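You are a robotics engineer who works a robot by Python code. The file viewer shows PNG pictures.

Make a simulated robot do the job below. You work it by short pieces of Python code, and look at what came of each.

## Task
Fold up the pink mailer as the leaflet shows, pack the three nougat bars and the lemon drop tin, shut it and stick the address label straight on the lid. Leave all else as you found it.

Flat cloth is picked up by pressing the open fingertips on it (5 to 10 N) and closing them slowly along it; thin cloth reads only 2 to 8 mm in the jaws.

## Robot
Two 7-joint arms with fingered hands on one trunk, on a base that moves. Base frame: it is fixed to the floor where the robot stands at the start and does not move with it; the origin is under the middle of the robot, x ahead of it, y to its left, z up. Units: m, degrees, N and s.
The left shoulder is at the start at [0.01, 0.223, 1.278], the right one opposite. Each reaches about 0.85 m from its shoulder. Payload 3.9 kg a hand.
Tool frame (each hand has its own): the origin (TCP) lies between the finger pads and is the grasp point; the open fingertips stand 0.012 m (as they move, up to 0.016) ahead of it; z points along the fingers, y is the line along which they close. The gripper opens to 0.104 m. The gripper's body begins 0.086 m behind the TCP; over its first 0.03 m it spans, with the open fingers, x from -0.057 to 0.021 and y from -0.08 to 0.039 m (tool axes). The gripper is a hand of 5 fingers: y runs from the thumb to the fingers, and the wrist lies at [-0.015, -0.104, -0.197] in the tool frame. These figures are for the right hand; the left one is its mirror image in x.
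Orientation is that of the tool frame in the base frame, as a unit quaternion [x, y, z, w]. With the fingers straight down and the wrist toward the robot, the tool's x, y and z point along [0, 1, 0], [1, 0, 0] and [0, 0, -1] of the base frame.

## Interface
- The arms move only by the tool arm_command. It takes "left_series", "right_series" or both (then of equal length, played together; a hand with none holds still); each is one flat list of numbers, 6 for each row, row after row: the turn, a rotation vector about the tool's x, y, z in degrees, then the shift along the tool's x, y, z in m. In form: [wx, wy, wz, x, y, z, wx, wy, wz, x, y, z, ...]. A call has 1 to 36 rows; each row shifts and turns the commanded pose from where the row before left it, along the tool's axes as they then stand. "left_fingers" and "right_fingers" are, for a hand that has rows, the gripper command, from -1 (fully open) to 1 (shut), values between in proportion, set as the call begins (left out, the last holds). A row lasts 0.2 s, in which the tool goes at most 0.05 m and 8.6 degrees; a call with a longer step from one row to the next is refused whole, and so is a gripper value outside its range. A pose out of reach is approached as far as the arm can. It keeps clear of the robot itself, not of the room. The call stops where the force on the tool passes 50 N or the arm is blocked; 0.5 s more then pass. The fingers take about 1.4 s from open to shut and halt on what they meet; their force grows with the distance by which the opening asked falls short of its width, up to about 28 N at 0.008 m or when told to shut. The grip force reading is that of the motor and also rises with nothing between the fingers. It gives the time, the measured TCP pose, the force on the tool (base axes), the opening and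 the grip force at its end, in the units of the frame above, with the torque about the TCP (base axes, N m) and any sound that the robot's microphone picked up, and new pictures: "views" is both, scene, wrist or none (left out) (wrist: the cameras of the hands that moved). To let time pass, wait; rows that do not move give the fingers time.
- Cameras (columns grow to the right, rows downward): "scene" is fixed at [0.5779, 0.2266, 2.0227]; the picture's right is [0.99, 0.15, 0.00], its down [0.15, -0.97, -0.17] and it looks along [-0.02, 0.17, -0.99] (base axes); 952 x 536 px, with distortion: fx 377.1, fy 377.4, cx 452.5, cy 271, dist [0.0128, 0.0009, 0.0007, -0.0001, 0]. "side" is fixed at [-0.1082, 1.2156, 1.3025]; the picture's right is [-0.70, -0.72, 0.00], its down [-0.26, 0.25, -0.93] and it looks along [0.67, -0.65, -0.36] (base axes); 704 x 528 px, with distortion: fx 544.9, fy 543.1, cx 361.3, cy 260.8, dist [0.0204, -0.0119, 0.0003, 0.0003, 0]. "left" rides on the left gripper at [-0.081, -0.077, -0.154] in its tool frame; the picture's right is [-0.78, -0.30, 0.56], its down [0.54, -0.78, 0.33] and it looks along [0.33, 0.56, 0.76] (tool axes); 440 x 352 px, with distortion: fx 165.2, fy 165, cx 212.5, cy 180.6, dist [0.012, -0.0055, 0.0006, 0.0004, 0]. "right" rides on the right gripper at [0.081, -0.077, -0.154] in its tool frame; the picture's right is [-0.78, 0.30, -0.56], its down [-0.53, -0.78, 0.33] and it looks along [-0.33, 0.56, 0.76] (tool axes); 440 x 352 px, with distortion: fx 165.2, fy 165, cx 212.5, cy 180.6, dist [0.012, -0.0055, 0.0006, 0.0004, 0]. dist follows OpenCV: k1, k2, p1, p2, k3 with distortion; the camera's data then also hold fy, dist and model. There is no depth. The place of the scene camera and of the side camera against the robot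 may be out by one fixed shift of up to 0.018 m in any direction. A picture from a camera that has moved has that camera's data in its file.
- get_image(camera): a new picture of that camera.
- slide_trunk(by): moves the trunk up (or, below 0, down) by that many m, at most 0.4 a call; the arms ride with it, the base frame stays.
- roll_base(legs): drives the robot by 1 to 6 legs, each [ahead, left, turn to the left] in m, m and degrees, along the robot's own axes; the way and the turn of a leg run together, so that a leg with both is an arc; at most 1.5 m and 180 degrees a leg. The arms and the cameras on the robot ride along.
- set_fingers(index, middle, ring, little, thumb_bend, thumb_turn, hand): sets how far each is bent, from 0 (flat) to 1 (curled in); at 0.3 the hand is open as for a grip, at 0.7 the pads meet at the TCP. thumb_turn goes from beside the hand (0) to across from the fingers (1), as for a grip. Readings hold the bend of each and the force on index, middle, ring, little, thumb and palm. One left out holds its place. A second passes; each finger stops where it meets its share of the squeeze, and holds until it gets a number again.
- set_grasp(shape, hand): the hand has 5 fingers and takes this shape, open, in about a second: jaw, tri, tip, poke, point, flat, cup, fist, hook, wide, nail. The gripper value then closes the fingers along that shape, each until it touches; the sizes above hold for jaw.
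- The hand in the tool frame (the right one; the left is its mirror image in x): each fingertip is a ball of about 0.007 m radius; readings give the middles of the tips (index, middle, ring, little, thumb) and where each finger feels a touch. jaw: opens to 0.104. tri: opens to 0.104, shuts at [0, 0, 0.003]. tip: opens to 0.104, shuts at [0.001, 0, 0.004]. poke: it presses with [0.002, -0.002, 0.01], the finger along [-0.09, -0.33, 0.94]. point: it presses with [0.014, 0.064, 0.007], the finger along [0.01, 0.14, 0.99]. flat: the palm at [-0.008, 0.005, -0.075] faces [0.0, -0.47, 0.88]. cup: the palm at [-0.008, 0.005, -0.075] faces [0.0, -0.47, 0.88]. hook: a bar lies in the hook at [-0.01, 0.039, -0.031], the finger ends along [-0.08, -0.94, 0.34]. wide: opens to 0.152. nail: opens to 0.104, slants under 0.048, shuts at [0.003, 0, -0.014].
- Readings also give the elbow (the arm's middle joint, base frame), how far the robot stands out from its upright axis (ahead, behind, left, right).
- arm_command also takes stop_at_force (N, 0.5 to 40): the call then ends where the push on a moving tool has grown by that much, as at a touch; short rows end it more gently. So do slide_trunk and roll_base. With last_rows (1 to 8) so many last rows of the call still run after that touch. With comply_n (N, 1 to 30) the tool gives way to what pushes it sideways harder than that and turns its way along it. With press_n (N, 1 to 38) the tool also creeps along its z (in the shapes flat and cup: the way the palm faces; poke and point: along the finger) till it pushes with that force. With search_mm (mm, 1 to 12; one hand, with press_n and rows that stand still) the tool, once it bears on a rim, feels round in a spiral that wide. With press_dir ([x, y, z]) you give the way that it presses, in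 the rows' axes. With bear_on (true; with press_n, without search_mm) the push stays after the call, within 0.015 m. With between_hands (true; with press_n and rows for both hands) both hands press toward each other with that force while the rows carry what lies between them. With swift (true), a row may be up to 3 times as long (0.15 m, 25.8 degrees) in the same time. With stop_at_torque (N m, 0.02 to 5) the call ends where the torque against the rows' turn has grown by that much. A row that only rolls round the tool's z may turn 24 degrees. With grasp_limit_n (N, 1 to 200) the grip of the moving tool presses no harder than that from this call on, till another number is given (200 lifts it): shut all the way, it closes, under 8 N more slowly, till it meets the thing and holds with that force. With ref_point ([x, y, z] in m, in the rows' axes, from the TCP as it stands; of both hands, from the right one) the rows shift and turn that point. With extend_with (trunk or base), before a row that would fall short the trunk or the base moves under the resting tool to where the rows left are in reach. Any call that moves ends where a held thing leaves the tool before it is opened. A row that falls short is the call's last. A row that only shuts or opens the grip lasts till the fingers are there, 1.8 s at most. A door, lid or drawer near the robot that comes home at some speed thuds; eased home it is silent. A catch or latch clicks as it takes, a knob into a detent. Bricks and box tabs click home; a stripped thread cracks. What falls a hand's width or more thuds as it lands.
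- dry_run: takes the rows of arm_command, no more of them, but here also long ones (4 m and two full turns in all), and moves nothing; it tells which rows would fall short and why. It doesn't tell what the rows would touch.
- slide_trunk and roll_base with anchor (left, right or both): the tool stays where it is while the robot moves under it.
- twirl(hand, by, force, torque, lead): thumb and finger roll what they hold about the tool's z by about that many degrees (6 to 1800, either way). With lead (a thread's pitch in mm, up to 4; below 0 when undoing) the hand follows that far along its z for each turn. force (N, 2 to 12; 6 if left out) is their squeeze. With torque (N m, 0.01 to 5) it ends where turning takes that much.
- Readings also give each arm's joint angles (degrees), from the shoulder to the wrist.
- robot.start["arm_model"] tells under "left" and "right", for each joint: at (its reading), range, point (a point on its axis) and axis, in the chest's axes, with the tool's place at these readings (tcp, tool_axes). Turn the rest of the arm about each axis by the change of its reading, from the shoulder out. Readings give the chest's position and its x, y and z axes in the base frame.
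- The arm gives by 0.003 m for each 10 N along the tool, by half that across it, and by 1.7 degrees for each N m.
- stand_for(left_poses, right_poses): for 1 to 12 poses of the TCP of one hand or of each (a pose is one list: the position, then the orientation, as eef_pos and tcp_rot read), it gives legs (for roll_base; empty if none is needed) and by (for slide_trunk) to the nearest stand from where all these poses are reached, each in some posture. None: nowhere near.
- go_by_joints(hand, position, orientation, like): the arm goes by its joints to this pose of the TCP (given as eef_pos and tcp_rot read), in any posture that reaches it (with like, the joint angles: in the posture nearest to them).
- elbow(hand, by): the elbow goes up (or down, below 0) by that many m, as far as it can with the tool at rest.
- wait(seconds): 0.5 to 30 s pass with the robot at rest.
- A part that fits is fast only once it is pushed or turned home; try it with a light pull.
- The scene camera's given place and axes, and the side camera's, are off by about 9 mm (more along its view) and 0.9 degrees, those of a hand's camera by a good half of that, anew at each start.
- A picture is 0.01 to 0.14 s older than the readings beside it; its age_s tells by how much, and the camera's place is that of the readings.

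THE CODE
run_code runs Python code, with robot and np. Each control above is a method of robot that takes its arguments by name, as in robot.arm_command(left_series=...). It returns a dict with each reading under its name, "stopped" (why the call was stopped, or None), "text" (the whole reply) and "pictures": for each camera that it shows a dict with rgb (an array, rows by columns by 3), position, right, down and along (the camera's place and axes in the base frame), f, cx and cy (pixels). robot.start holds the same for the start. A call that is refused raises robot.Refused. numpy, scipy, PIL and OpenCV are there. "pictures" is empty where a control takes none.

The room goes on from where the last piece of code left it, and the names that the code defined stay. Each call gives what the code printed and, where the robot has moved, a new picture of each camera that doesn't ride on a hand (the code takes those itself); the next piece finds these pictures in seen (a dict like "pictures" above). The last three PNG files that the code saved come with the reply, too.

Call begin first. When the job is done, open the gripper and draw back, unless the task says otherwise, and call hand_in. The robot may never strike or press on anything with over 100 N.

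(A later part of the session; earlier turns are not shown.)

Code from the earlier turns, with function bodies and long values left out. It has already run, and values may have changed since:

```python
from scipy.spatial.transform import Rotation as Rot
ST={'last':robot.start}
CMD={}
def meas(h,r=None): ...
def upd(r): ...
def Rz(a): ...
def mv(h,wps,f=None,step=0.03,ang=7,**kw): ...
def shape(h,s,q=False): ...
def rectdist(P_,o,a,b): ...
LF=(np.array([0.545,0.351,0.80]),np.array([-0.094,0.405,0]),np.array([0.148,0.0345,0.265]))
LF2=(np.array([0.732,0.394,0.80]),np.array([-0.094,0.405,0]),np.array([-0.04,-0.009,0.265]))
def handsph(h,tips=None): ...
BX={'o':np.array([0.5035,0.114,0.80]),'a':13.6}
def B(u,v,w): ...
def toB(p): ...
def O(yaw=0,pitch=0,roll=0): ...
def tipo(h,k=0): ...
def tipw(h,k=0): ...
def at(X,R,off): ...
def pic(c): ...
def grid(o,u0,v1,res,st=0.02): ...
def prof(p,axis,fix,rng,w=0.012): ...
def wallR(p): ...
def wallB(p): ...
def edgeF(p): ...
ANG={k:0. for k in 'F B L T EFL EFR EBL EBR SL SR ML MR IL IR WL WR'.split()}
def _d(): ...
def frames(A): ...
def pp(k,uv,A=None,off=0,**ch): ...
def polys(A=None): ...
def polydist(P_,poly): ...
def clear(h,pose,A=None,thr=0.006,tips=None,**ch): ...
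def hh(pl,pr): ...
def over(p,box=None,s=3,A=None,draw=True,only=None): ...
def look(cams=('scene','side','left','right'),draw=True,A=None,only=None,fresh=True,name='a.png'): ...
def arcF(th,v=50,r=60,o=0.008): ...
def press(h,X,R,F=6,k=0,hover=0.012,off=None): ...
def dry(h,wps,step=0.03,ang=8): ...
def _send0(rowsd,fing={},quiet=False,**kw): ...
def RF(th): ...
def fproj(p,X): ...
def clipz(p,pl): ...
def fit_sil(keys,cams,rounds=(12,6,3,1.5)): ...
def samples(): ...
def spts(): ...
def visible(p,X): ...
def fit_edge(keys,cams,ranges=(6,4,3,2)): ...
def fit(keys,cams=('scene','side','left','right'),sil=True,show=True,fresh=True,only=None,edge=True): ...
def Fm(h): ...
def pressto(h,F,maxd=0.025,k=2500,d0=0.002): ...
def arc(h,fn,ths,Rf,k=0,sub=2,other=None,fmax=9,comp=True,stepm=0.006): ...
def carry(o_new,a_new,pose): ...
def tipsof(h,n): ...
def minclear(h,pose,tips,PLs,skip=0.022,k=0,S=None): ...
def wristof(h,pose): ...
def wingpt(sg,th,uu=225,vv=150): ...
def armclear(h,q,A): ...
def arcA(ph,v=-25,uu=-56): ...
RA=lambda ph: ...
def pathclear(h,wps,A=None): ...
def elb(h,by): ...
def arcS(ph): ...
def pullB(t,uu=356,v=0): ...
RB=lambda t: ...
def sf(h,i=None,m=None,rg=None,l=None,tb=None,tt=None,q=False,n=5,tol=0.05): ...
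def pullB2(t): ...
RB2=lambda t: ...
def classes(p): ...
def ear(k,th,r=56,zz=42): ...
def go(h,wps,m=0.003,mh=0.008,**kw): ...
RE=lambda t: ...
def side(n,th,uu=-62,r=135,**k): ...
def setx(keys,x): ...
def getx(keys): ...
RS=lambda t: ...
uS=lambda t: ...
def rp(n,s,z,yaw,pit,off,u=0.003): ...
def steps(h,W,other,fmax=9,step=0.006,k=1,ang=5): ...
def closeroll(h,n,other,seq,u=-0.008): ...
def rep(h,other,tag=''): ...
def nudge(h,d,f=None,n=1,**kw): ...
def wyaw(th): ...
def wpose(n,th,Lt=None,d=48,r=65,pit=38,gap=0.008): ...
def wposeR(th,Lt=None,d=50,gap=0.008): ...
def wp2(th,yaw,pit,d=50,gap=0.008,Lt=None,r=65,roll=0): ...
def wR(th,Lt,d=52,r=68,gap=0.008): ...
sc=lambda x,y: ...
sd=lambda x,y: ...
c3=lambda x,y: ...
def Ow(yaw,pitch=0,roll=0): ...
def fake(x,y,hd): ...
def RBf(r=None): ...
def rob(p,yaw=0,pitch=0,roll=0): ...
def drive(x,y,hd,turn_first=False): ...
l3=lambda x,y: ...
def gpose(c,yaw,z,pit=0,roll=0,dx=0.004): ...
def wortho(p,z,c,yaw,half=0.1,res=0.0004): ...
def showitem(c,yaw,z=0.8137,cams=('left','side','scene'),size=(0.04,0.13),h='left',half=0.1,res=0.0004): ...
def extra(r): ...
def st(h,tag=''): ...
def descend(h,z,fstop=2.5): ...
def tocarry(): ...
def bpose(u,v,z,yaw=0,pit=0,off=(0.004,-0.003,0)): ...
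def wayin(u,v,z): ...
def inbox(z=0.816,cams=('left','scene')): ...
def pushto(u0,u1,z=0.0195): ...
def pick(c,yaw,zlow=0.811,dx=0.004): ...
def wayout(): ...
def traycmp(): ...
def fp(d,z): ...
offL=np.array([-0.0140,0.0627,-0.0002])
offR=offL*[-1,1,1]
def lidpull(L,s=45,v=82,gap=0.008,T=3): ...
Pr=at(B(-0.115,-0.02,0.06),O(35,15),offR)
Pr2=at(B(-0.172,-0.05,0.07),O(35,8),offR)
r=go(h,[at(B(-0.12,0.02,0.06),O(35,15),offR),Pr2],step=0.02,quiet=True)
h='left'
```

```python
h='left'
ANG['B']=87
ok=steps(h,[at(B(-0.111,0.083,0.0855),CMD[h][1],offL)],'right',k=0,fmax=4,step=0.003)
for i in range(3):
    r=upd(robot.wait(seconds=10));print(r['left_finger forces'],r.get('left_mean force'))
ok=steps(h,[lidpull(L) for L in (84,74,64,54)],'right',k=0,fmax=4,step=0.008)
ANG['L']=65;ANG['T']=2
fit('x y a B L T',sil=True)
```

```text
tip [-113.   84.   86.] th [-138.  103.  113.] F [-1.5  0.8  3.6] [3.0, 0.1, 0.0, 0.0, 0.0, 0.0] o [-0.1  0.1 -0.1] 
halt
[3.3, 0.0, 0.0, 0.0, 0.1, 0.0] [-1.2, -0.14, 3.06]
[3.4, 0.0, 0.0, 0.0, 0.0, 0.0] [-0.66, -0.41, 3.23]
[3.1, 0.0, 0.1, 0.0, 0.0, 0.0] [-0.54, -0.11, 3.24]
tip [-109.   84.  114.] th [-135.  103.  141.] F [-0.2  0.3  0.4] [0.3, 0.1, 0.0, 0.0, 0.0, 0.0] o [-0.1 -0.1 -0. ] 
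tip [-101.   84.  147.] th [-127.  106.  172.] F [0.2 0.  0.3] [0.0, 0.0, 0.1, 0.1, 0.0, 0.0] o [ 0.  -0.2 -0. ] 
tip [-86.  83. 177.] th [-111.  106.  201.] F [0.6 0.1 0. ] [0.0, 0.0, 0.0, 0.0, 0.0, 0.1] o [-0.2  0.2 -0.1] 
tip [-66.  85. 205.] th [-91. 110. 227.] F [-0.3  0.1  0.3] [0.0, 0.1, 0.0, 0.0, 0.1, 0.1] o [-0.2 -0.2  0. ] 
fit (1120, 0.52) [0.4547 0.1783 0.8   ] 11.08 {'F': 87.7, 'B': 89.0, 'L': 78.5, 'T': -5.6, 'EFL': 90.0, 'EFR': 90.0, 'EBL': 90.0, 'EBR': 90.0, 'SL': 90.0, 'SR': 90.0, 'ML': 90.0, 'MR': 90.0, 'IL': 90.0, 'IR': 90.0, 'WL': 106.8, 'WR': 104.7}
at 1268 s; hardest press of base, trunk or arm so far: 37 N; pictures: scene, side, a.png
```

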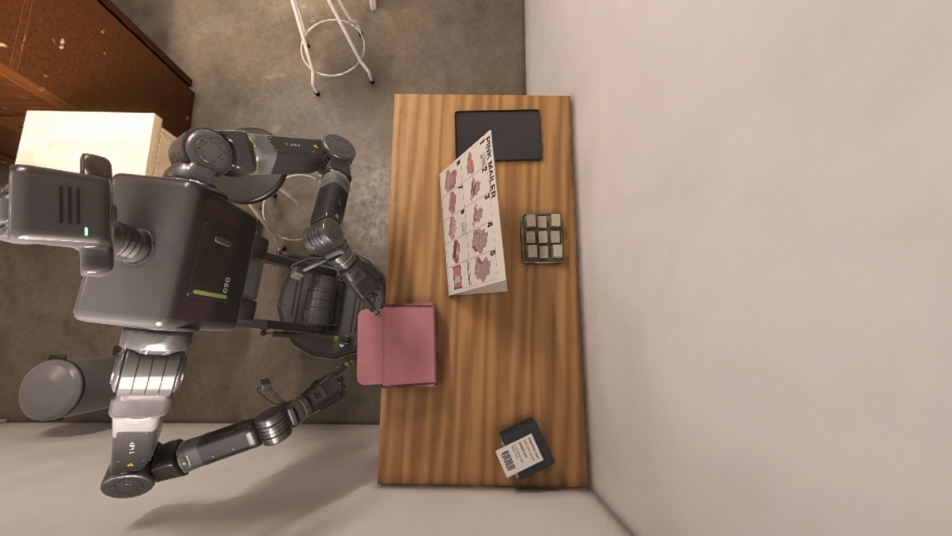

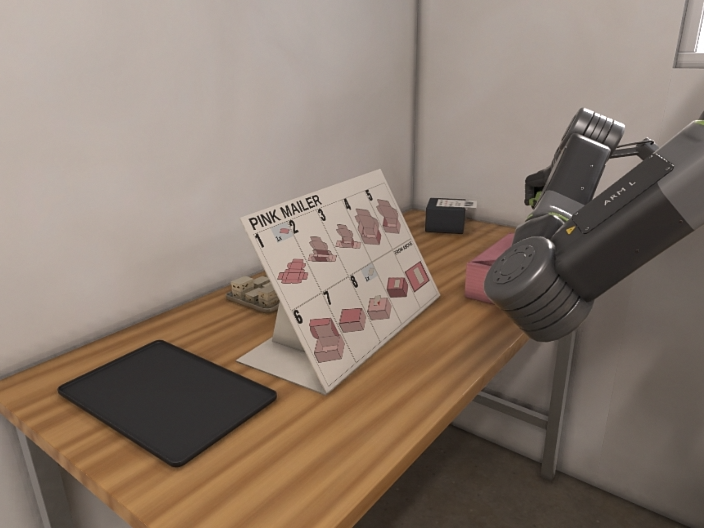

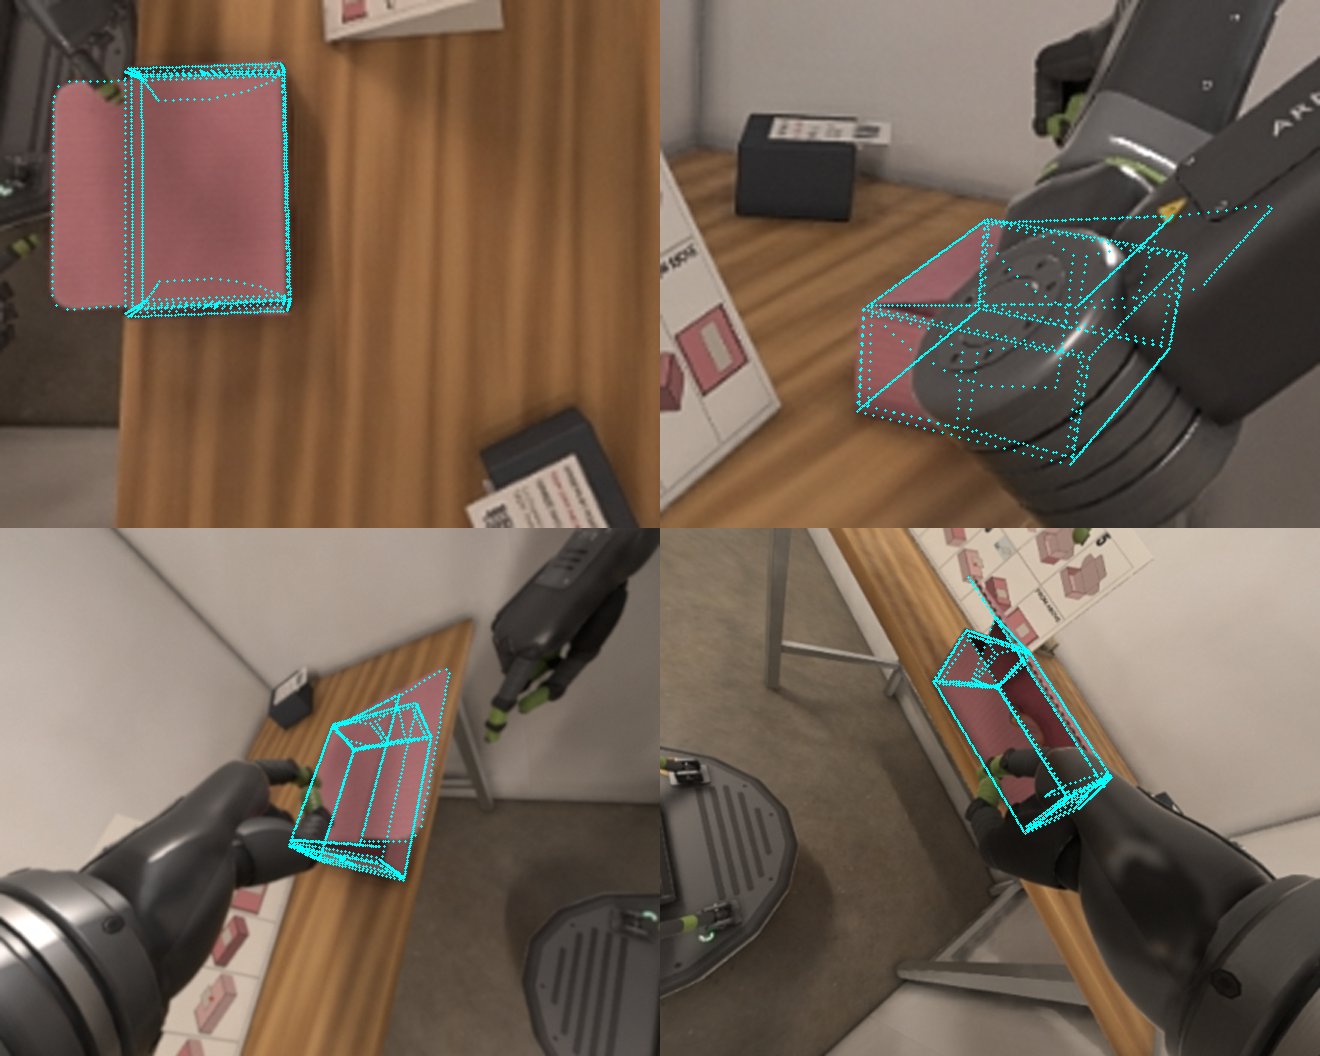

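```python
ANG.update(B=87,L=78,T=0)
def leafclr(h,P_,tips=None):
    S,nm=handsph(h,tips);Wd=S[:,:3]@P_[1].T+P_[0];return (np.minimum(rectdist(Wd,*LF),rectdist(Wd,*LF2))-S[:,3]).min()
res=[]
for yaw in (-95,-85,-75,-65):
  for pit in (-20,-10,0,10):
    for roll in (0,):
      for v in (0.098,0.106):
        for z in (0.04,0.055):
            Ps=at(B(0.086+z*0.09,v,z),O(yaw,pit),offL)
            c=clear('left',Ps,thr=0.03,B=85,L=68)
            m=min([x for k,x in c.items() if not k.endswith('idx')]+[30]);mi=min([x for k,x in c.items() if k.endswith('idx')])
            res.append((min(m,leafclr('left',Ps)*1000-12),yaw,pit,v,z,m,mi,round(leafclr('left',Ps),3)))
res.sort(reverse=True)
for x in res[:14]: print(x)
print(LF,LF2)
```

```text
(11, -75, 10, 0.106, 0.055, 11, -2, np.float64(0.028))
(10, -85, 0, 0.106, 0.055, 10, -1, np.float64(0.022))
(np.float64(9.710371150919485), -75, 10, 0.106, 0.04, 11, -4, np.float64(0.022))
(8, -65, 10, 0.106, 0.055, 8, -3, np.float64(0.04))
(8, -65, 10, 0.106, 0.04, 8, -6, np.float64(0.033))
(8, -95, -20, 0.106, 0.055, 8, -1, np.float64(0.026))
(np.float64(7.379679431179525), -95, -10, 0.106, 0.055, 10, 0, np.float64(0.019))
(7, -75, 0, 0.106, 0.055, 7, -1, np.float64(0.032))
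(7, -75, 0, 0.106, 0.04, 7, -2, np.float64(0.026))
(7, -85, -10, 0.106, 0.055, 7, 0, np.float64(0.027))
(7, -85, -20, 0.106, 0.055, 7, 0, np.float64(0.03))
(np.float64(5.529604546153855), -85, 10, 0.098, 0.055, 6, -1, np.float64(0.018))
(np.float64(5.289379877535239), -85, 10, 0.106, 0.055, 14, -1, np.float64(0.017))
(5, -75, -20, 0.106, 0.055, 5, 1, np.float64(0.038))
(array([0.545, 0.351, 0.8  ]), array([-0.094,  0.405,  0.   ]), array([0.148 , 0.0345, 0.265 ])) (array([0.732, 0.394, 0.8  ]), array([-0.094,  0.405,  0.   ]), array([-0.04 , -0.009,  0.265]))
at 1268 s; hardest press of base, trunk or arm so far: 37 N; pictures: none, as the robot has not moved
```

```python
h='left'
Rs=O(-80,0)
W=[at(B(0.0,0.14,0.19),O(-65,3),offL),at(B(0.09,0.145,0.13),O(-78,0),offL),at(B(0.098,0.112,0.09),Rs,offL),at(B(0.098,0.104,0.056),Rs,offL)]
print(pathclear(h,W),dry(h,W))
r=go(h,W+[(None,None,2)],step=0.018,quiet=True);st(h)
for u in (0.094,0.092,0.090,0.088,0.086):
    r=mv(h,[at(B(u,0.104,0.056),Rs,offL),(None,None,3)],quiet=True);print(u,(toB(tipw(h,0))*1000).round(1),r['left_finger forces'],r.get('left_touch'))
    if max(r['left_finger forces'])>0.25: break
h='right'
r=go(h,[at(B(-0.185,-0.03,0.16),O(30,8),offR)],step=0.02,quiet=True)
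shape(h,'jaw');sf(h,0.12,0.12,0.12,0.12,0.3,1.0)
fit('x y a F B L T',sil=False)
```

```text
((0.0087, 'B', 'idx', '37/40'), 0.193) every row is in reach {'armwall': 0.626, 'armleaf': 0.098, 'armtable': 0.208, 'handwall': 0.386, 'handleaf': 0.022} q=[ 50.  19. -57.  66.  74. -60. -43.]
 pos [0.522, 0.3651, 0.8561] F [ 0.1  0.1 -0.1] ff [0.0, 0.0, 0.0, 0.0, 0.0, 0.0] gap 0.096 tipz [np.float64(0.8557), np.float64(0.9135), np.float64(0.9195), np.float64(0.8834)] 
0.094 [ 94.  105.2  54.7] [0.0, 0.0, 0.0, 0.1, 0.1, 0.0] None
0.092 [ 92.6 107.   54.1] [0.1, 0.1, 0.0, 0.0, 0.0, 0.0] None
0.09 [ 90.4 106.7  53.7] [0.0, 0.0, 0.1, 0.0, 0.1, 0.0] None
0.088 [ 87.7 105.1  54.7] [0.0, 0.1, 0.1, 0.0, 0.1, 0.0] None
0.086 [ 86.2 105.9  54.3] [0.0, 0.0, 0.0, 0.1, 0.1, 0.1] None
Traceback (most recent call last):
  File "code171", line 10, in <module>
    r=go(h,[at(B(-0.185,-0.03,0.16),O(30,8),offR)],step=0.02,quiet=True)
  File "code52", line 6, in go
    if not d.startswith('every'): raise RuntimeError(d)
                                  ^^^^^^^^^^^^^^^^^^^^^
RuntimeError: right hand would fall short: row 4 (row 4: joint 4 at its end (1 is at the shoulder); short by 0.018 m and 1.0 degrees; the last pose is in reach with the trunk moved by -0.35 m; with extend_with the robot looks for a place from which the rows are in reach) {'armwall': 0.083, 'armleaf': 0.566, 'armtable': 0.301, 'handwall': 0.173, 'handleaf': 0.362} q=[-43.  47.  20. 144.  55. -55. -10.]
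at 1278 s; hardest press of base, trunk or arm so far: 37 N; pictures: scene, side
```

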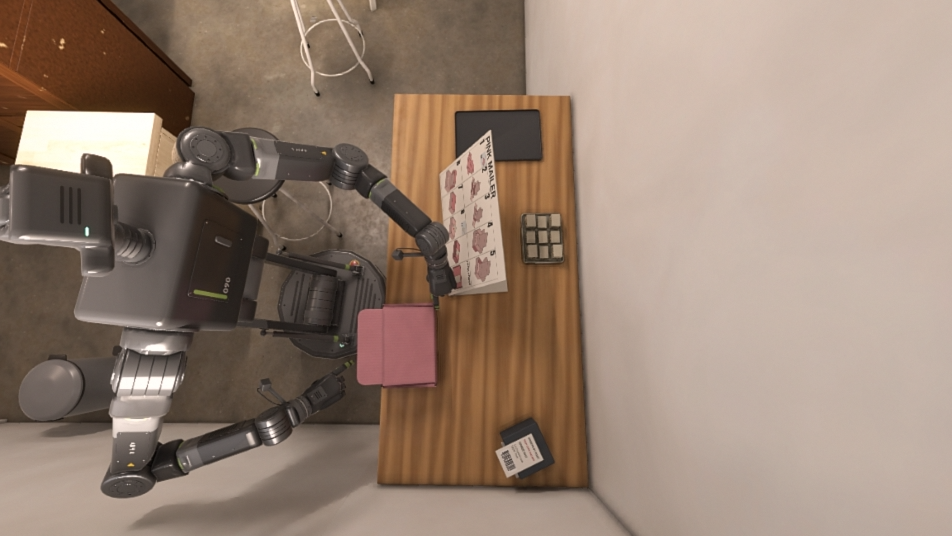

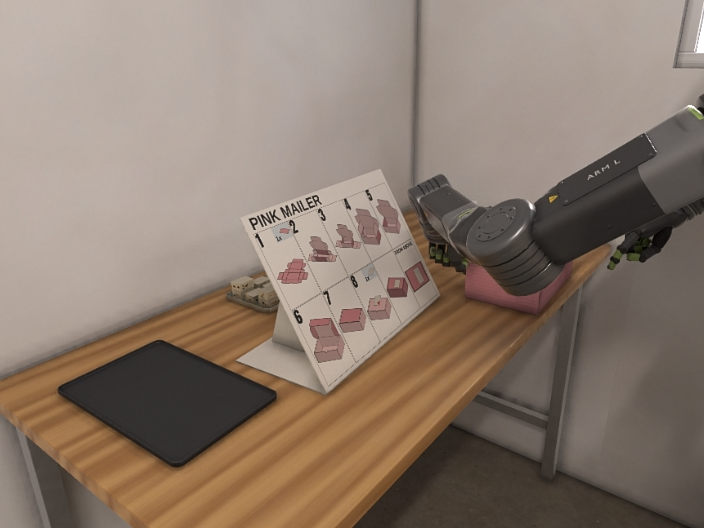

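```python
h='right'
W=[at(B(-0.168,-0.02,0.16),O(40,0),offR),at(B(-0.06,0.02,0.22),O(22,8),offR)]
print(pathclear(h,W),dry(h,W))
r=go(h,W,step=0.02,quiet=True);print(r['right_joint angles'],r['right_elbow'])
shape(h,'jaw');sf(h,0.12,0.12,0.12,0.12,0.3,1.0)
fit('x y a F B L T',sil=False)
```

```text
((0.027, 'T', 'idx', '9/29'), 0.191) every row is in reach {'armwall': 0.039, 'armleaf': 0.506, 'armtable': 0.297, 'handwall': 0.174, 'handleaf': 0.292} q=[ 12.  43. -17. 142.  40. -83.  20.]
[11.8, 42.7, -16.8, 142.1, 40.6, -82.9, 19.8] [0.0938, -0.1464, 1.0288]
jaw [0.31, 0.3, 0.3, 0.3, 0.35, 0.97] [[0.0057, 0.057, 0.004], [-0.0107, 0.059, 0.0041], [-0.0272, 0.0592, -0.0004], [-0.0433, 0.0569, -0.0184], [-0.0003, -0.0591, 0.0004]]
[0.12, 0.12, 0.12, 0.13, 0.33, 1.0] [[0.0092, 0.083, -0.012], [-0.0117, 0.0891, -0.0061], [-0.0302, 0.0839, -0.0113], [-0.0487, 0.0676, -0.0271], [0.0003, -0.0595, 0.0011]] [0.0, 0.0, 0.0, 0.0, 0.0, 0.0]
fit (1029, 0.47) [0.4548 0.1783 0.8   ] 11.17 {'F': 89.3, 'B': 88.5, 'L': 75.8, 'T': 6.3, 'EFL': 90.0, 'EFR': 90.0, 'EBL': 90.0, 'EBR': 90.0, 'SL': 90.0, 'SR': 90.0, 'ML': 90.0, 'MR': 90.0, 'IL': 90.0, 'IR': 90.0, 'WL': 106.8, 'WR': 104.7}
at 1286 s; hardest press of base, trunk or arm so far: 37 N; pictures: scene, side, a.png
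```

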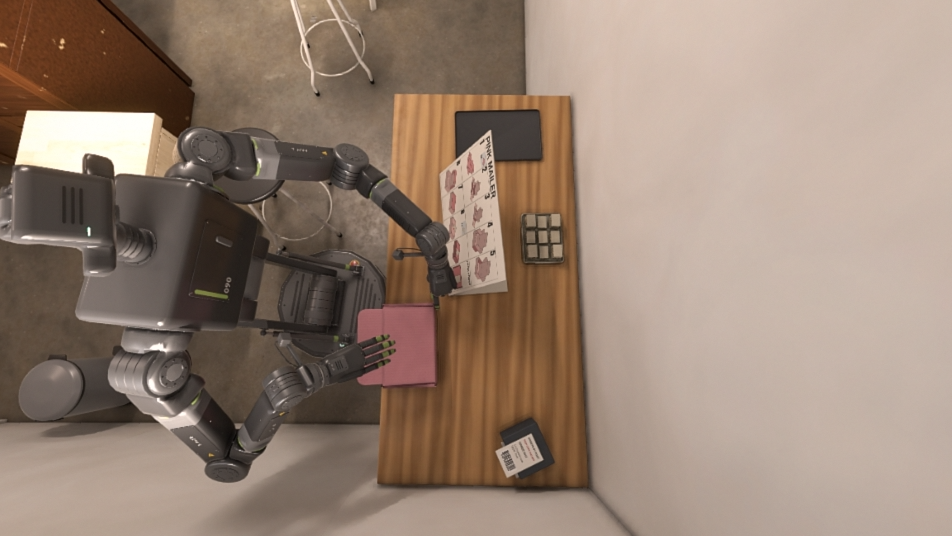

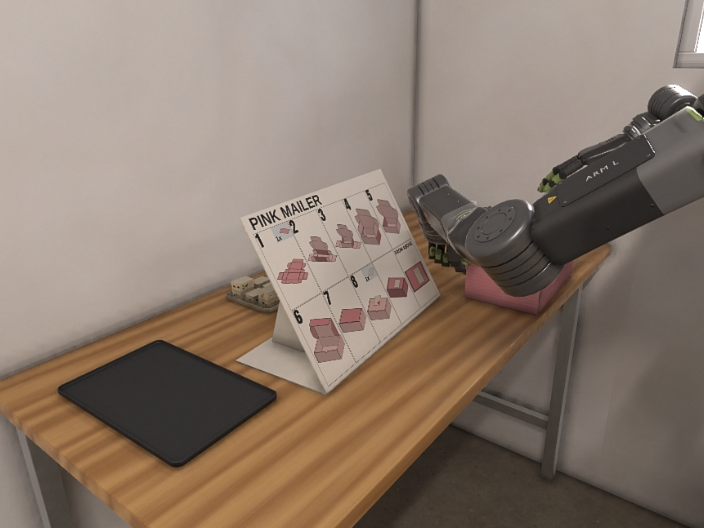

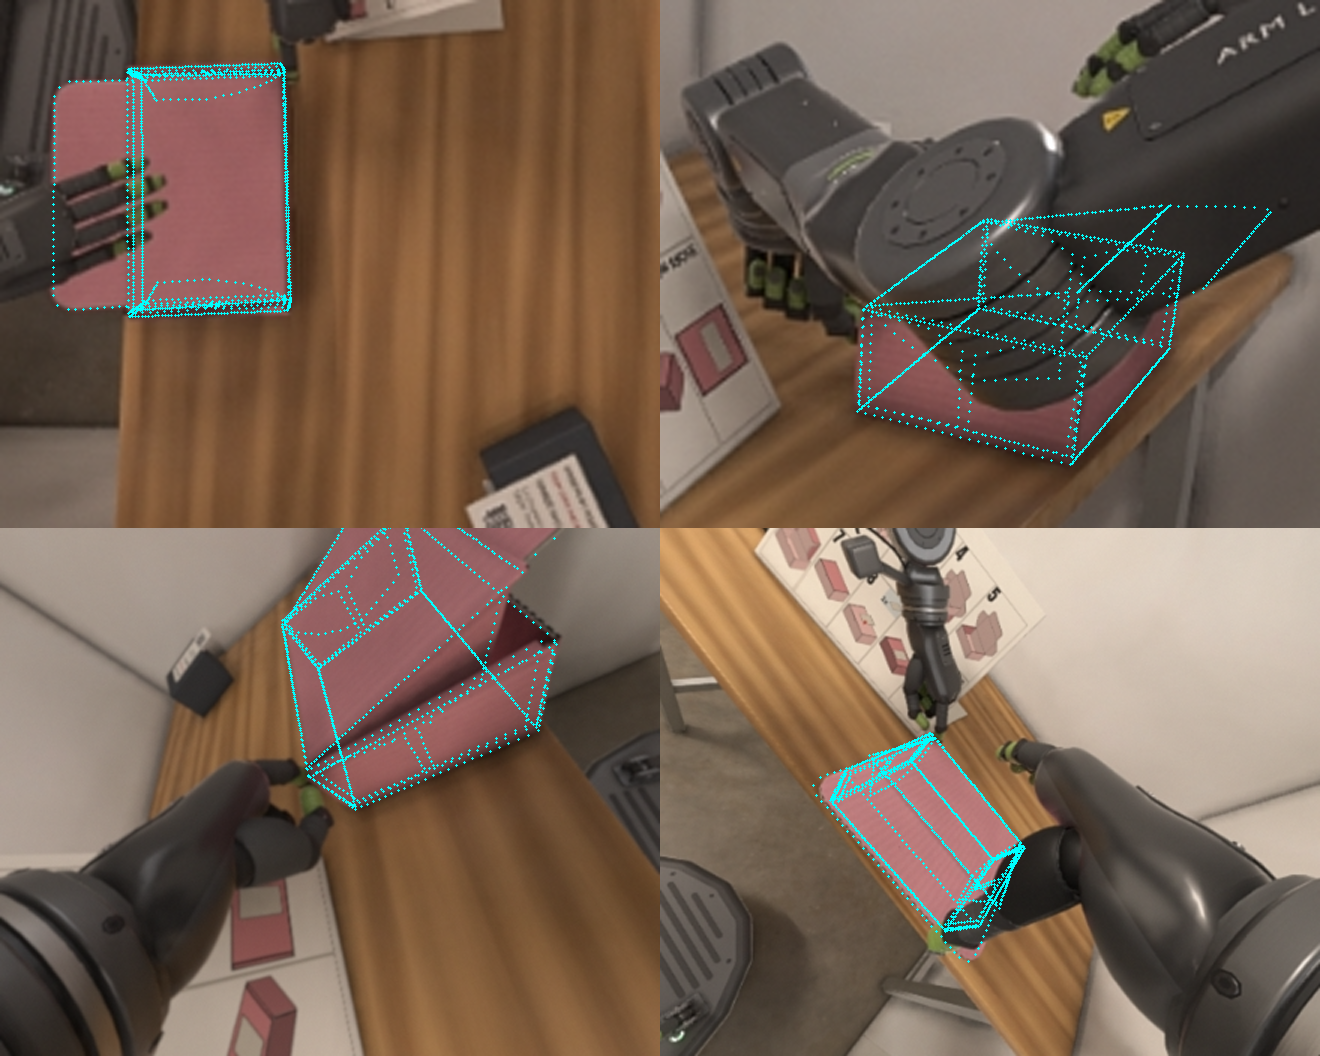

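```python
h='right';oT=tipo(h,4);print(oT)
def tk(phi,th,s=54,v=78,gap=0.008,yaw=12,pit=20):
    L=180-ANG['B']-phi
    return at(pp('T',(305+s,v),off=-gap,L=L,T=th),O(yaw,pit),oT)
def contact(phi):
    ths=np.arange(0,120,0.25);E_=pp('F',(-155.5,0),off=-0.001);best=None
    L=180-ANG['B']-phi
    for th in ths:
        a=pp('T',(305,0),off=0.001,L=L,T=th);b=pp('T',(379,0),off=0.001,L=L,T=th);n_=pp('T',(305,0),off=0.002,L=L,T=th)-a
        if np.dot(E_-a,n_)<=0: return th,round(np.dot(E_-a,b-a)/0.074*1000)
    return None
print([(ph,contact(ph)) for ph in (1,2,3.5,5,8,12,16,20,25,28,30)])
PATH=[(15.7,6),(8,6),(2,8),(2,22),(3.5,38),(5.5,54),(8.5,66),(12,75),(16,82),(20,87),(25,91),(30,94),(31,102),(27,101)]
for ph,th in PATH:
    P_=tk(ph,th);c=clear(h,P_,thr=0.012,L=180-ANG['B']-ph,T=th)
    print(ph,th,(toB(P_[0]+P_[1]@oT)*1000).round(),c,round(hh(CMD['left'],P_),3))
print(dry(h,[tk(15.7,6,gap=0.03)]+[tk(*q) for q in PATH]))
```

```text
[ 0.0003 -0.0595  0.0011]
[(1, (np.float64(8.75), 8)), (2, (np.float64(26.0), 9)), (3.5, (np.float64(44.75), 12)), (5, (np.float64(56.75), 15)), (8, (np.float64(70.5), 22)), (12, (np.float64(80.0), 33)), (16, (np.float64(86.0), 43)), (20, (np.float64(90.5), 54)), (25, (np.float64(94.75), 67)), (28, (np.float64(97.25), 74)), (30, (np.float64(98.75), 80))]
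15.7 6 [-117.   78.  137.] {'T:thumb': 0} 0.087
8 6 [-123.   78.  110.] {'T:thumb': 0} 0.079
2 8 [-125.   78.   87.] {'T:thumb': 0} 0.072
2 22 [-124.   78.   73.] {'T:thumb': 0} 0.066
3.5 38 [-120.   78.   64.] {'T:thumb': 0} 0.06
5.5 54 [-112.   78.   58.] {'T:thumb': 0} 0.051
8.5 66 [-105.   78.   60.] {'T:thumb': 0} 0.045
12 75 [-99.  78.  66.] {'T:thumb': 0} 0.042
16 82 [-94.  78.  74.] {'F:thumb': 8, 'T:thumb': 0} 0.041
20 87 [-90.  78.  84.] {'F:thumb': 5, 'T:thumb': 0} 0.043
25 91 [-86.  78.  96.] {'F:thumb': 11, 'T:thumb': 0} 0.047
30 94 [-82.  78. 109.] {'T:thumb': 0} 0.051
31 102 [-75.  78. 108.] {'T:thumb': 0} 0.047
27 101 [-77.  78.  97.] {'F:thumb': 10, 'T:thumb': 0} 0.042
every row is in reach {'armwall': 0.113, 'armleaf': 0.368, 'armtable': 0.216, 'handwall': 0.296, 'handleaf': 0.137} q=[ 10.  21. -39. 122.  -2. -64.  30.]
at 1286 s; hardest press of base, trunk or arm so far: 37 N; pictures: scene, side
```

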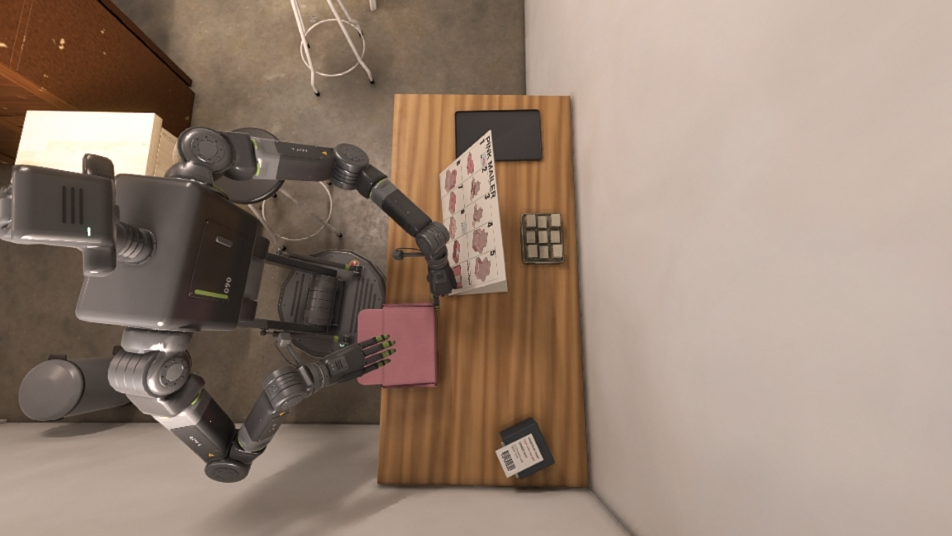

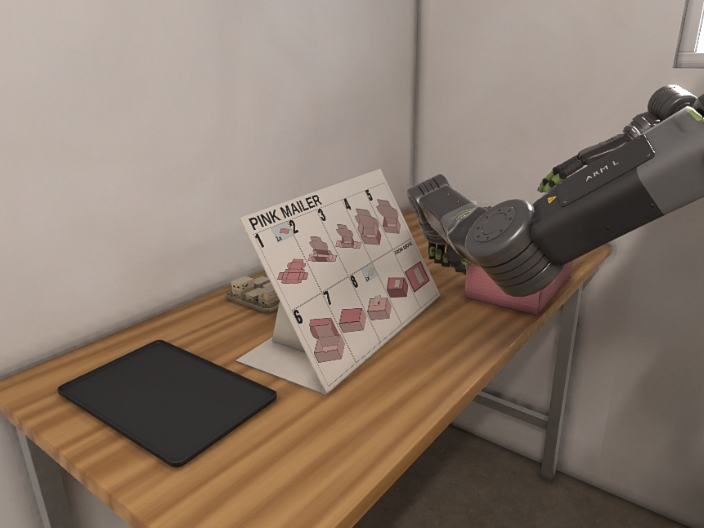

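```python
h='right'
def tk2(ph,th,**k): return tk(ph,th,s=58-8*np.clip((th-ph)/70,0,1),**k)
r=go(h,[tk2(15.7,6,gap=0.03),tk2(15.7,6,gap=0.012)],step=0.02,m=0.001,quiet=True)
ok=steps(h,[tk2(*q) for q in PATH[1:8]],'left',k=4,fmax=10,step=0.005)
ANG['L']=180-ANG['B']-11;ANG['T']=75
fit('x y a L T',sil=True)
```

```text
tip [-128.   79.  109.] th [-128.   79.  109.] F [0.1 0.  0.3] [0.0, 0.1, 0.0, 0.0, 0.3, 0.0] o [ 0.1  0.1 -0.2] 
tip [-135.   87.   86.] th [-135.   87.   86.] F [ 0.6 -0.5  1.5] [0.1, 0.1, 0.0, 0.1, 0.7, 0.1] o [ 0.1 -0.  -0.1] 
tip [-134.   88.   74.] th [-134.   88.   74.] F [-0.4  0.8  5.1] [0.1, 0.0, 0.0, 0.0, 5.2, 0.0] o [ 0.  -0.  -0.1] 
tip [-131.   88.   66.] th [-131.   88.   66.] F [-1.6  1.2  5.8] [0.1, 0.0, 0.0, 0.0, 6.0, 0.0] o [-0.  -0.2 -0.2] 
tip [-125.   87.   60.] th [-125.   87.   60.] F [-3.4  1.4  4.4] [0.1, 0.0, 0.1, 0.1, 5.9, 0.1] o [ 0.5 -0.5  0. ] 
tip [-120.   88.   64.] th [-120.   88.   64.] F [-4.6  0.4  3.4] [0.0, 0.0, 0.1, 0.1, 5.2, 0.0] o [ 2.9  0.3 -0.1] 
tip [-114.   85.   71.] th [-114.   85.   71.] F [-4.1  0.3  1.6] [0.0, 0.0, 0.0, 0.1, 3.7, 0.0] o [ 2.9 -1.1  0.2] 
fit (1025, 0.5) [0.4581 0.1781 0.8   ] 10.89 {'F': 89.3, 'B': 88.5, 'L': 89.1, 'T': 29.6, 'EFL': 90.0, 'EFR': 90.0, 'EBL': 90.0, 'EBR': 90.0, 'SL': 90.0, 'SR': 90.0, 'ML': 90.0, 'MR': 90.0, 'IL': 90.0, 'IR': 90.0, 'WL': 106.8, 'WR': 104.7}
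at 1299 s; hardest press of base, trunk or arm so far: 37 N; pictures: scene, side, a.png
```

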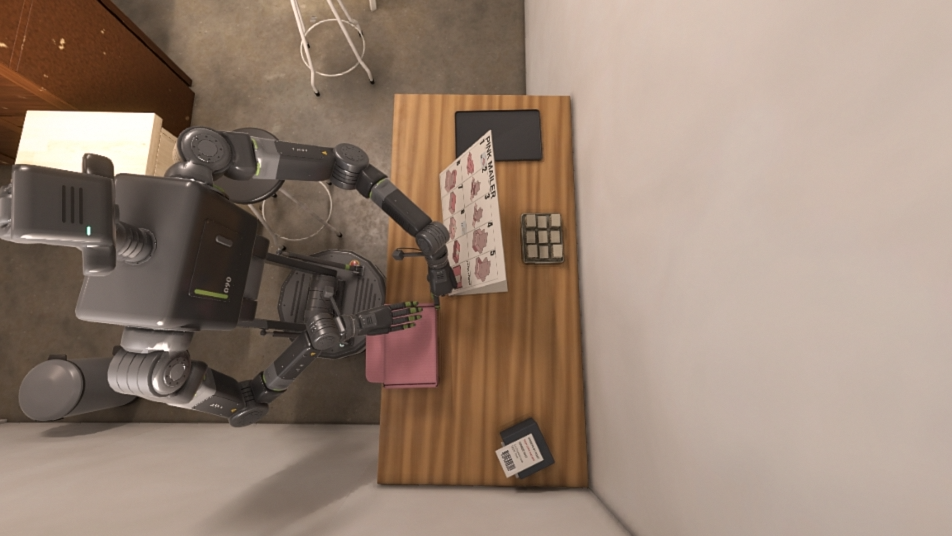

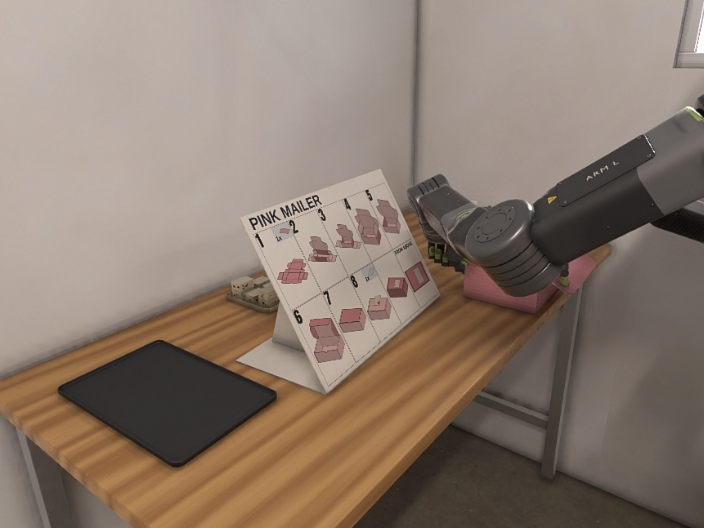

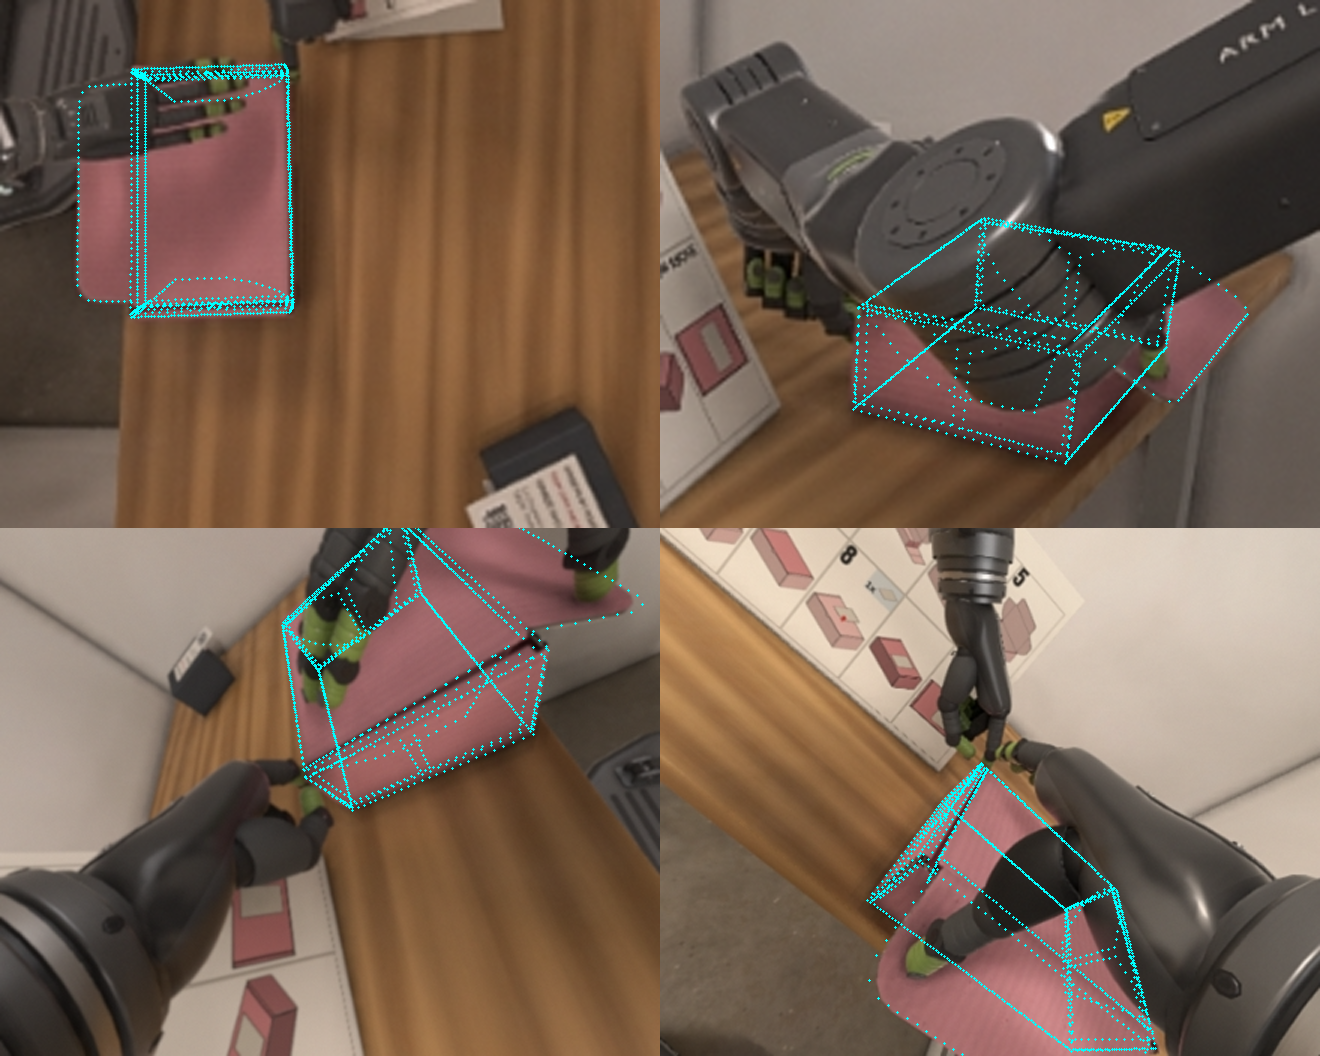

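```python
r=ST['last'];print(r['right_bend'],r['right_fingertips'][4],oT,r.get('right_touch'),r['right_moment'])
print(toB(CMD['right'][0]),toB(meas('right')[0]),Rot.from_matrix(CMD['right'][1].T@meas('right')[1]).as_rotvec(degrees=True))
print(toB(tipw('left',0)),r['left_finger forces'],r['right_joint angles'])
```

```text
[0.12, 0.12, 0.12, 0.11, 0.17, 0.94] [0.0093, -0.072, -0.0044] [ 0.0003 -0.0595  0.0011] [None, None, None, None, [0.0088, -0.0706, 0.0017]] [-0.04, 0.22, -0.02]
[-0.0471  0.0899  0.0899] [-0.0479  0.0912  0.09  ] [0.8658 0.0369 0.1749]
[0.0843 0.1077 0.0538] [2.7, 0.0, 0.1, 0.0, 0.1, 0.0] [4.5, 21.9, -39.4, 121.6, -5.7, -59.4, 30.5]
at 1299 s; hardest press of base, trunk or arm so far: 37 N; pictures: none, as the robot has not moved
```

```python
h='right';p,R=CMD[h]
r=mv(h,[(p+Rz(BX['a'])@[-0.006,0,0.02],R),(p+Rz(BX['a'])@[-0.006,0,0.075],R),(None,None,2)],step=0.008,quiet=True)
shape(h,'jaw')
r=mv(h,[(None,None,4)],f=-0.85,quiet=True,grasp_limit_n=200);print(r['right_bend'],r['right_fingertips'])
oT=tipo(h,4)
ANG['L']=78;ANG['T']=20
fit('x y a B L T',sil=True)
for ph,th in PATH[2:]:
    P_=tk2(ph,th,pit=28,v=72);c=clear(h,P_,thr=0.012,L=180-ANG['B']-ph,T=th);print(ph,th,c,round(hh(CMD['left'],P_),3))
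```

```text
jaw [0.3, 0.3, 0.3, 0.3, 0.35, 0.97] [[0.0062, 0.0579, 0.0035], [-0.0111, 0.0589, 0.004], [-0.0277, 0.0602, 0.0], [-0.044, 0.0582, -0.0188], [0.0, -0.059, 0.0008]]
[0.32, 0.33, 0.33, 0.33, 0.35, 0.97] [[0.0066, 0.0566, 0.0048], [-0.0108, 0.055, 0.0037], [-0.0262, 0.0559, 0.0006], [-0.0427, 0.0557, -0.0182], [-0.0005, -0.0567, 0.0019]]
fit (1047, 0.48) [0.4575 0.1784 0.8   ] 11.48 {'F': 89.3, 'B': 88.8, 'L': 75.6, 'T': 10.6, 'EFL': 90.0, 'EFR': 90.0, 'EBL': 90.0, 'EBR': 90.0, 'SL': 90.0, 'SR': 90.0, 'ML': 90.0, 'MR': 90.0, 'IL': 90.0, 'IR': 90.0, 'WL': 106.8, 'WR': 104.7}
2 8 {'T:thumb': 0} 0.105
2 22 {'T:thumb': 0} 0.1
3.5 38 {'T:thumb': 0} 0.093
5.5 54 {'T:thumb': 0} 0.084
8.5 66 {'T:thumb': 0} 0.077
12 75 {'T:thumb': 0} 0.072
16 82 {'F:thumb': 7, 'T:thumb': 0} 0.069
20 87 {'F:thumb': 6, 'T:thumb': 0} 0.069
25 91 {'T:thumb': 0} 0.069
30 94 {'T:thumb': 0} 0.071
31 102 {'T:thumb': 0} 0.066
27 101 {'T:thumb': 0} 0.063
at 1304 s; hardest press of base, trunk or arm so far: 37 N; pictures: scene, side, a.png
```

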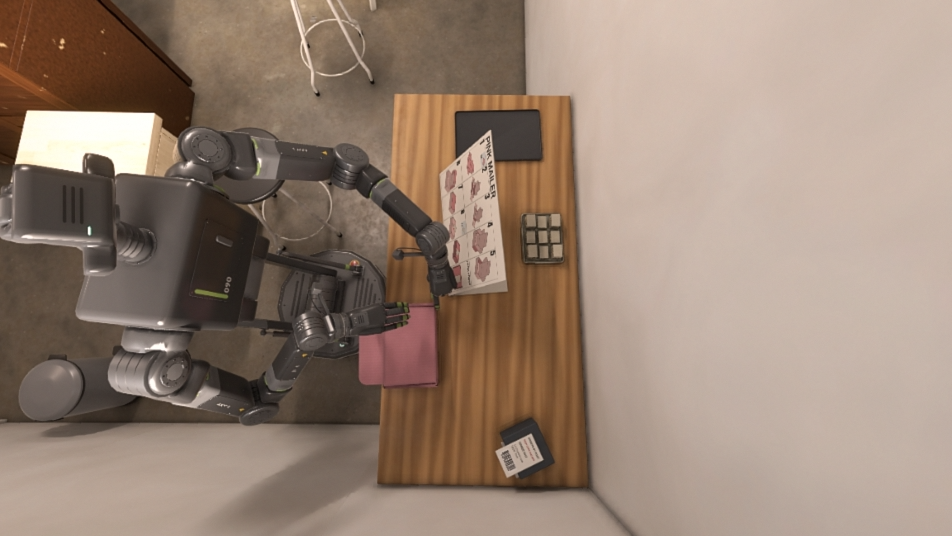

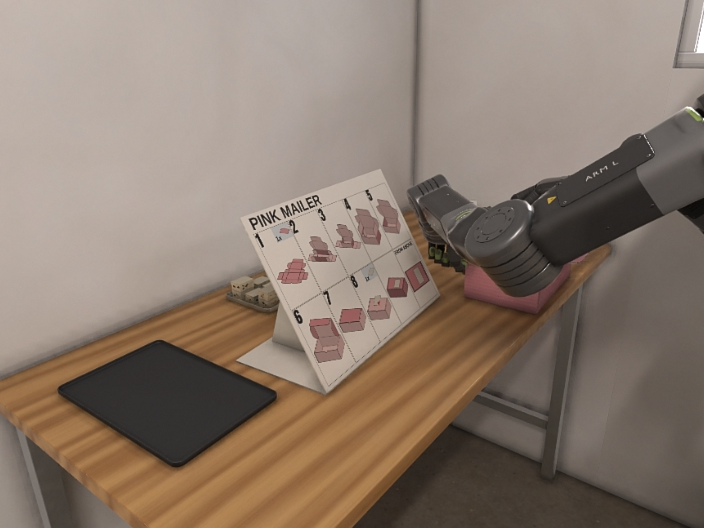

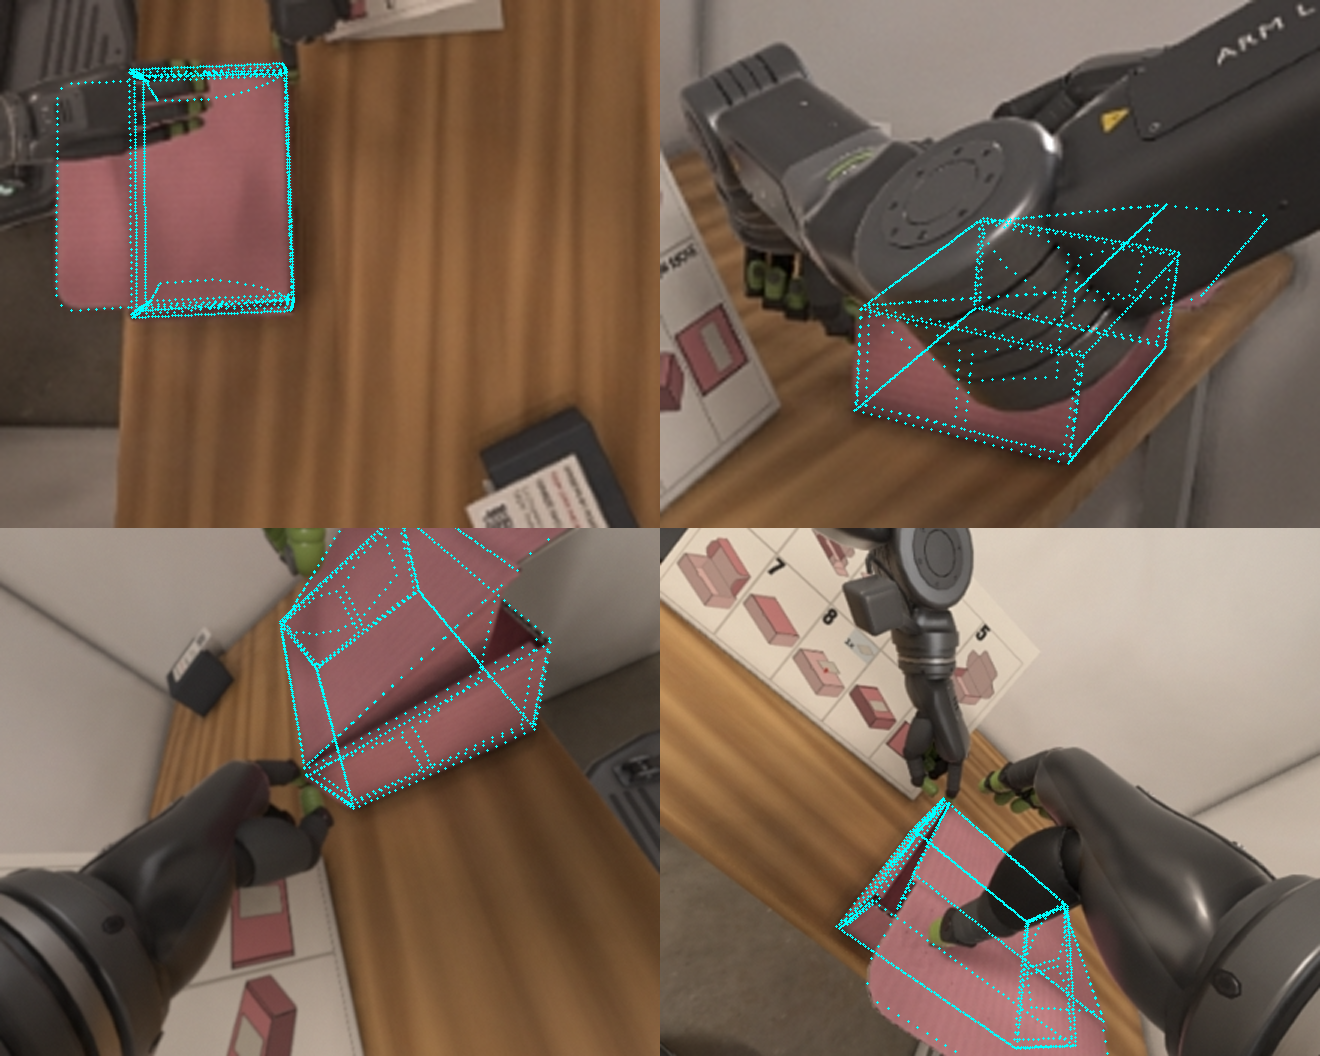

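```python
h='right'
def tX(ph,th,v=74,gap=0.008,s=None):
    s=s or 58-8*np.clip((th-ph)/70,0,1)
    return pp('T',(305+s,v),off=-gap,L=180-ANG['B']-ph,T=th)
def thumbto(X,R=None,fmax=10,tag='',it=2,tol=0.002):
    R=O(12,26) if R is None else R
    for i in range(it):
        r=mv(h,[at(X,R,tipo(h,4)),(None,None,3)],step=0.005,quiet=True)
        e=toB(tipw(h,4))-toB(X)
        if np.linalg.norm(e)<tol or np.linalg.norm(Fm(h))>fmax: break
    print(tag,'th',(toB(tipw(h,4))*1000).round(),'err',(e*1000).round(),'off',(tipo(h,4)*1000).round(),'F',(Rz(BX['a']).T@Fm(h)).round(1),r['right_finger forces'],'o',(Rz(BX['a']).T@Fm('left')).round(1),extra(r) or '')
    return np.linalg.norm(Fm(h))<=fmax and not r['stopped']
thumbto(tX(15.6,10.6,gap=0.012),it=1)
for q in [(8,11),(2.5,12),(2,24),(3.5,38),(5.5,54),(8.5,66),(12,75)]:
    if not thumbto(tX(*q),tag=str(q)): print('halt');break
ANG['L']=180-ANG['B']-11;ANG['T']=75
fit('x y a L T',sil=True)
```

```text
th [-121.   74.  136.] err [ 1.  0. -1.] off [ -0. -57.   2.] F [ 0.3 -0.1 -0.1] [0.0, 0.0, 0.0, 0.0, 0.1, 0.0] o [ 0.3  0.4 -0.2] 
(8, 11) th [-126.   74.  104.] err [ 2.  0. -1.] off [ -0. -57.   2.] F [0.1 0.4 0.4] [0.0, 0.0, 0.0, 0.0, 0.1, 0.0] o [ 0.4 -0.  -0.2] 
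(2.5, 12) th [-129.   73.   82.] err [-0. -1. -2.] off [ -0. -56.   2.] F [-0.1 -0.2  0.6] [0.1, 0.1, 0.0, 0.0, 0.3, 0.0] o [ 0.4 -0.1  0. ] 
(2, 24) th [-123.   74.   71.] err [ 3. -0.  0.] off [  1. -53.   3.] F [-1.2  0.5  2.8] [0.0, 0.1, 0.0, 0.0, 2.8, 0.0] o [ 0.8 -0.6  0.1] 
(3.5, 38) th [-121.   74.   65.] err [-0.  0.  0.] off [  0. -54.   2.] F [-2.   0.9  4.2] [0.0, 0.0, 0.1, 0.0, 4.6, 0.0] o [ 1.  -0.2 -0.2] 
(5.5, 54) th [-113.   74.   59.] err [-2. -0. -0.] off [ -1. -54.   2.] F [-4.8  0.1  3.4] [0.0, 0.1, 0.0, 0.0, 5.5, 0.1] o [2.5 0.  0.1] 
(8.5, 66) th [-103.   75.   63.] err [1. 1. 1.] off [ -1. -57.   2.] F [-6.4 -0.5  2.1] [0.1, 0.0, 0.1, 0.0, 5.6, 0.0] o [5.4 0.1 0.2] 
(12, 75) th [-100.   76.   68.] err [-2.  2. -1.] off [ -1. -57.   2.] F [-5.3 -0.1  1.5] [0.0, 0.0, 0.0, 0.0, 4.8, 0.0] o [4.7 0.9 0.1] 
fit (1068, 0.49) [0.4612 0.1786 0.8   ] 11.54 {'F': 89.3, 'B': 88.8, 'L': 89.1, 'T': 41.8, 'EFL': 90.0, 'EFR': 90.0, 'EBL': 90.0, 'EBR': 90.0, 'SL': 90.0, 'SR': 90.0, 'ML': 90.0, 'MR': 90.0, 'IL': 90.0, 'IR': 90.0, 'WL': 106.8, 'WR': 104.7}
at 1322 s; hardest press of base, trunk or arm so far: 37 N; pictures: scene, side, a.png
```

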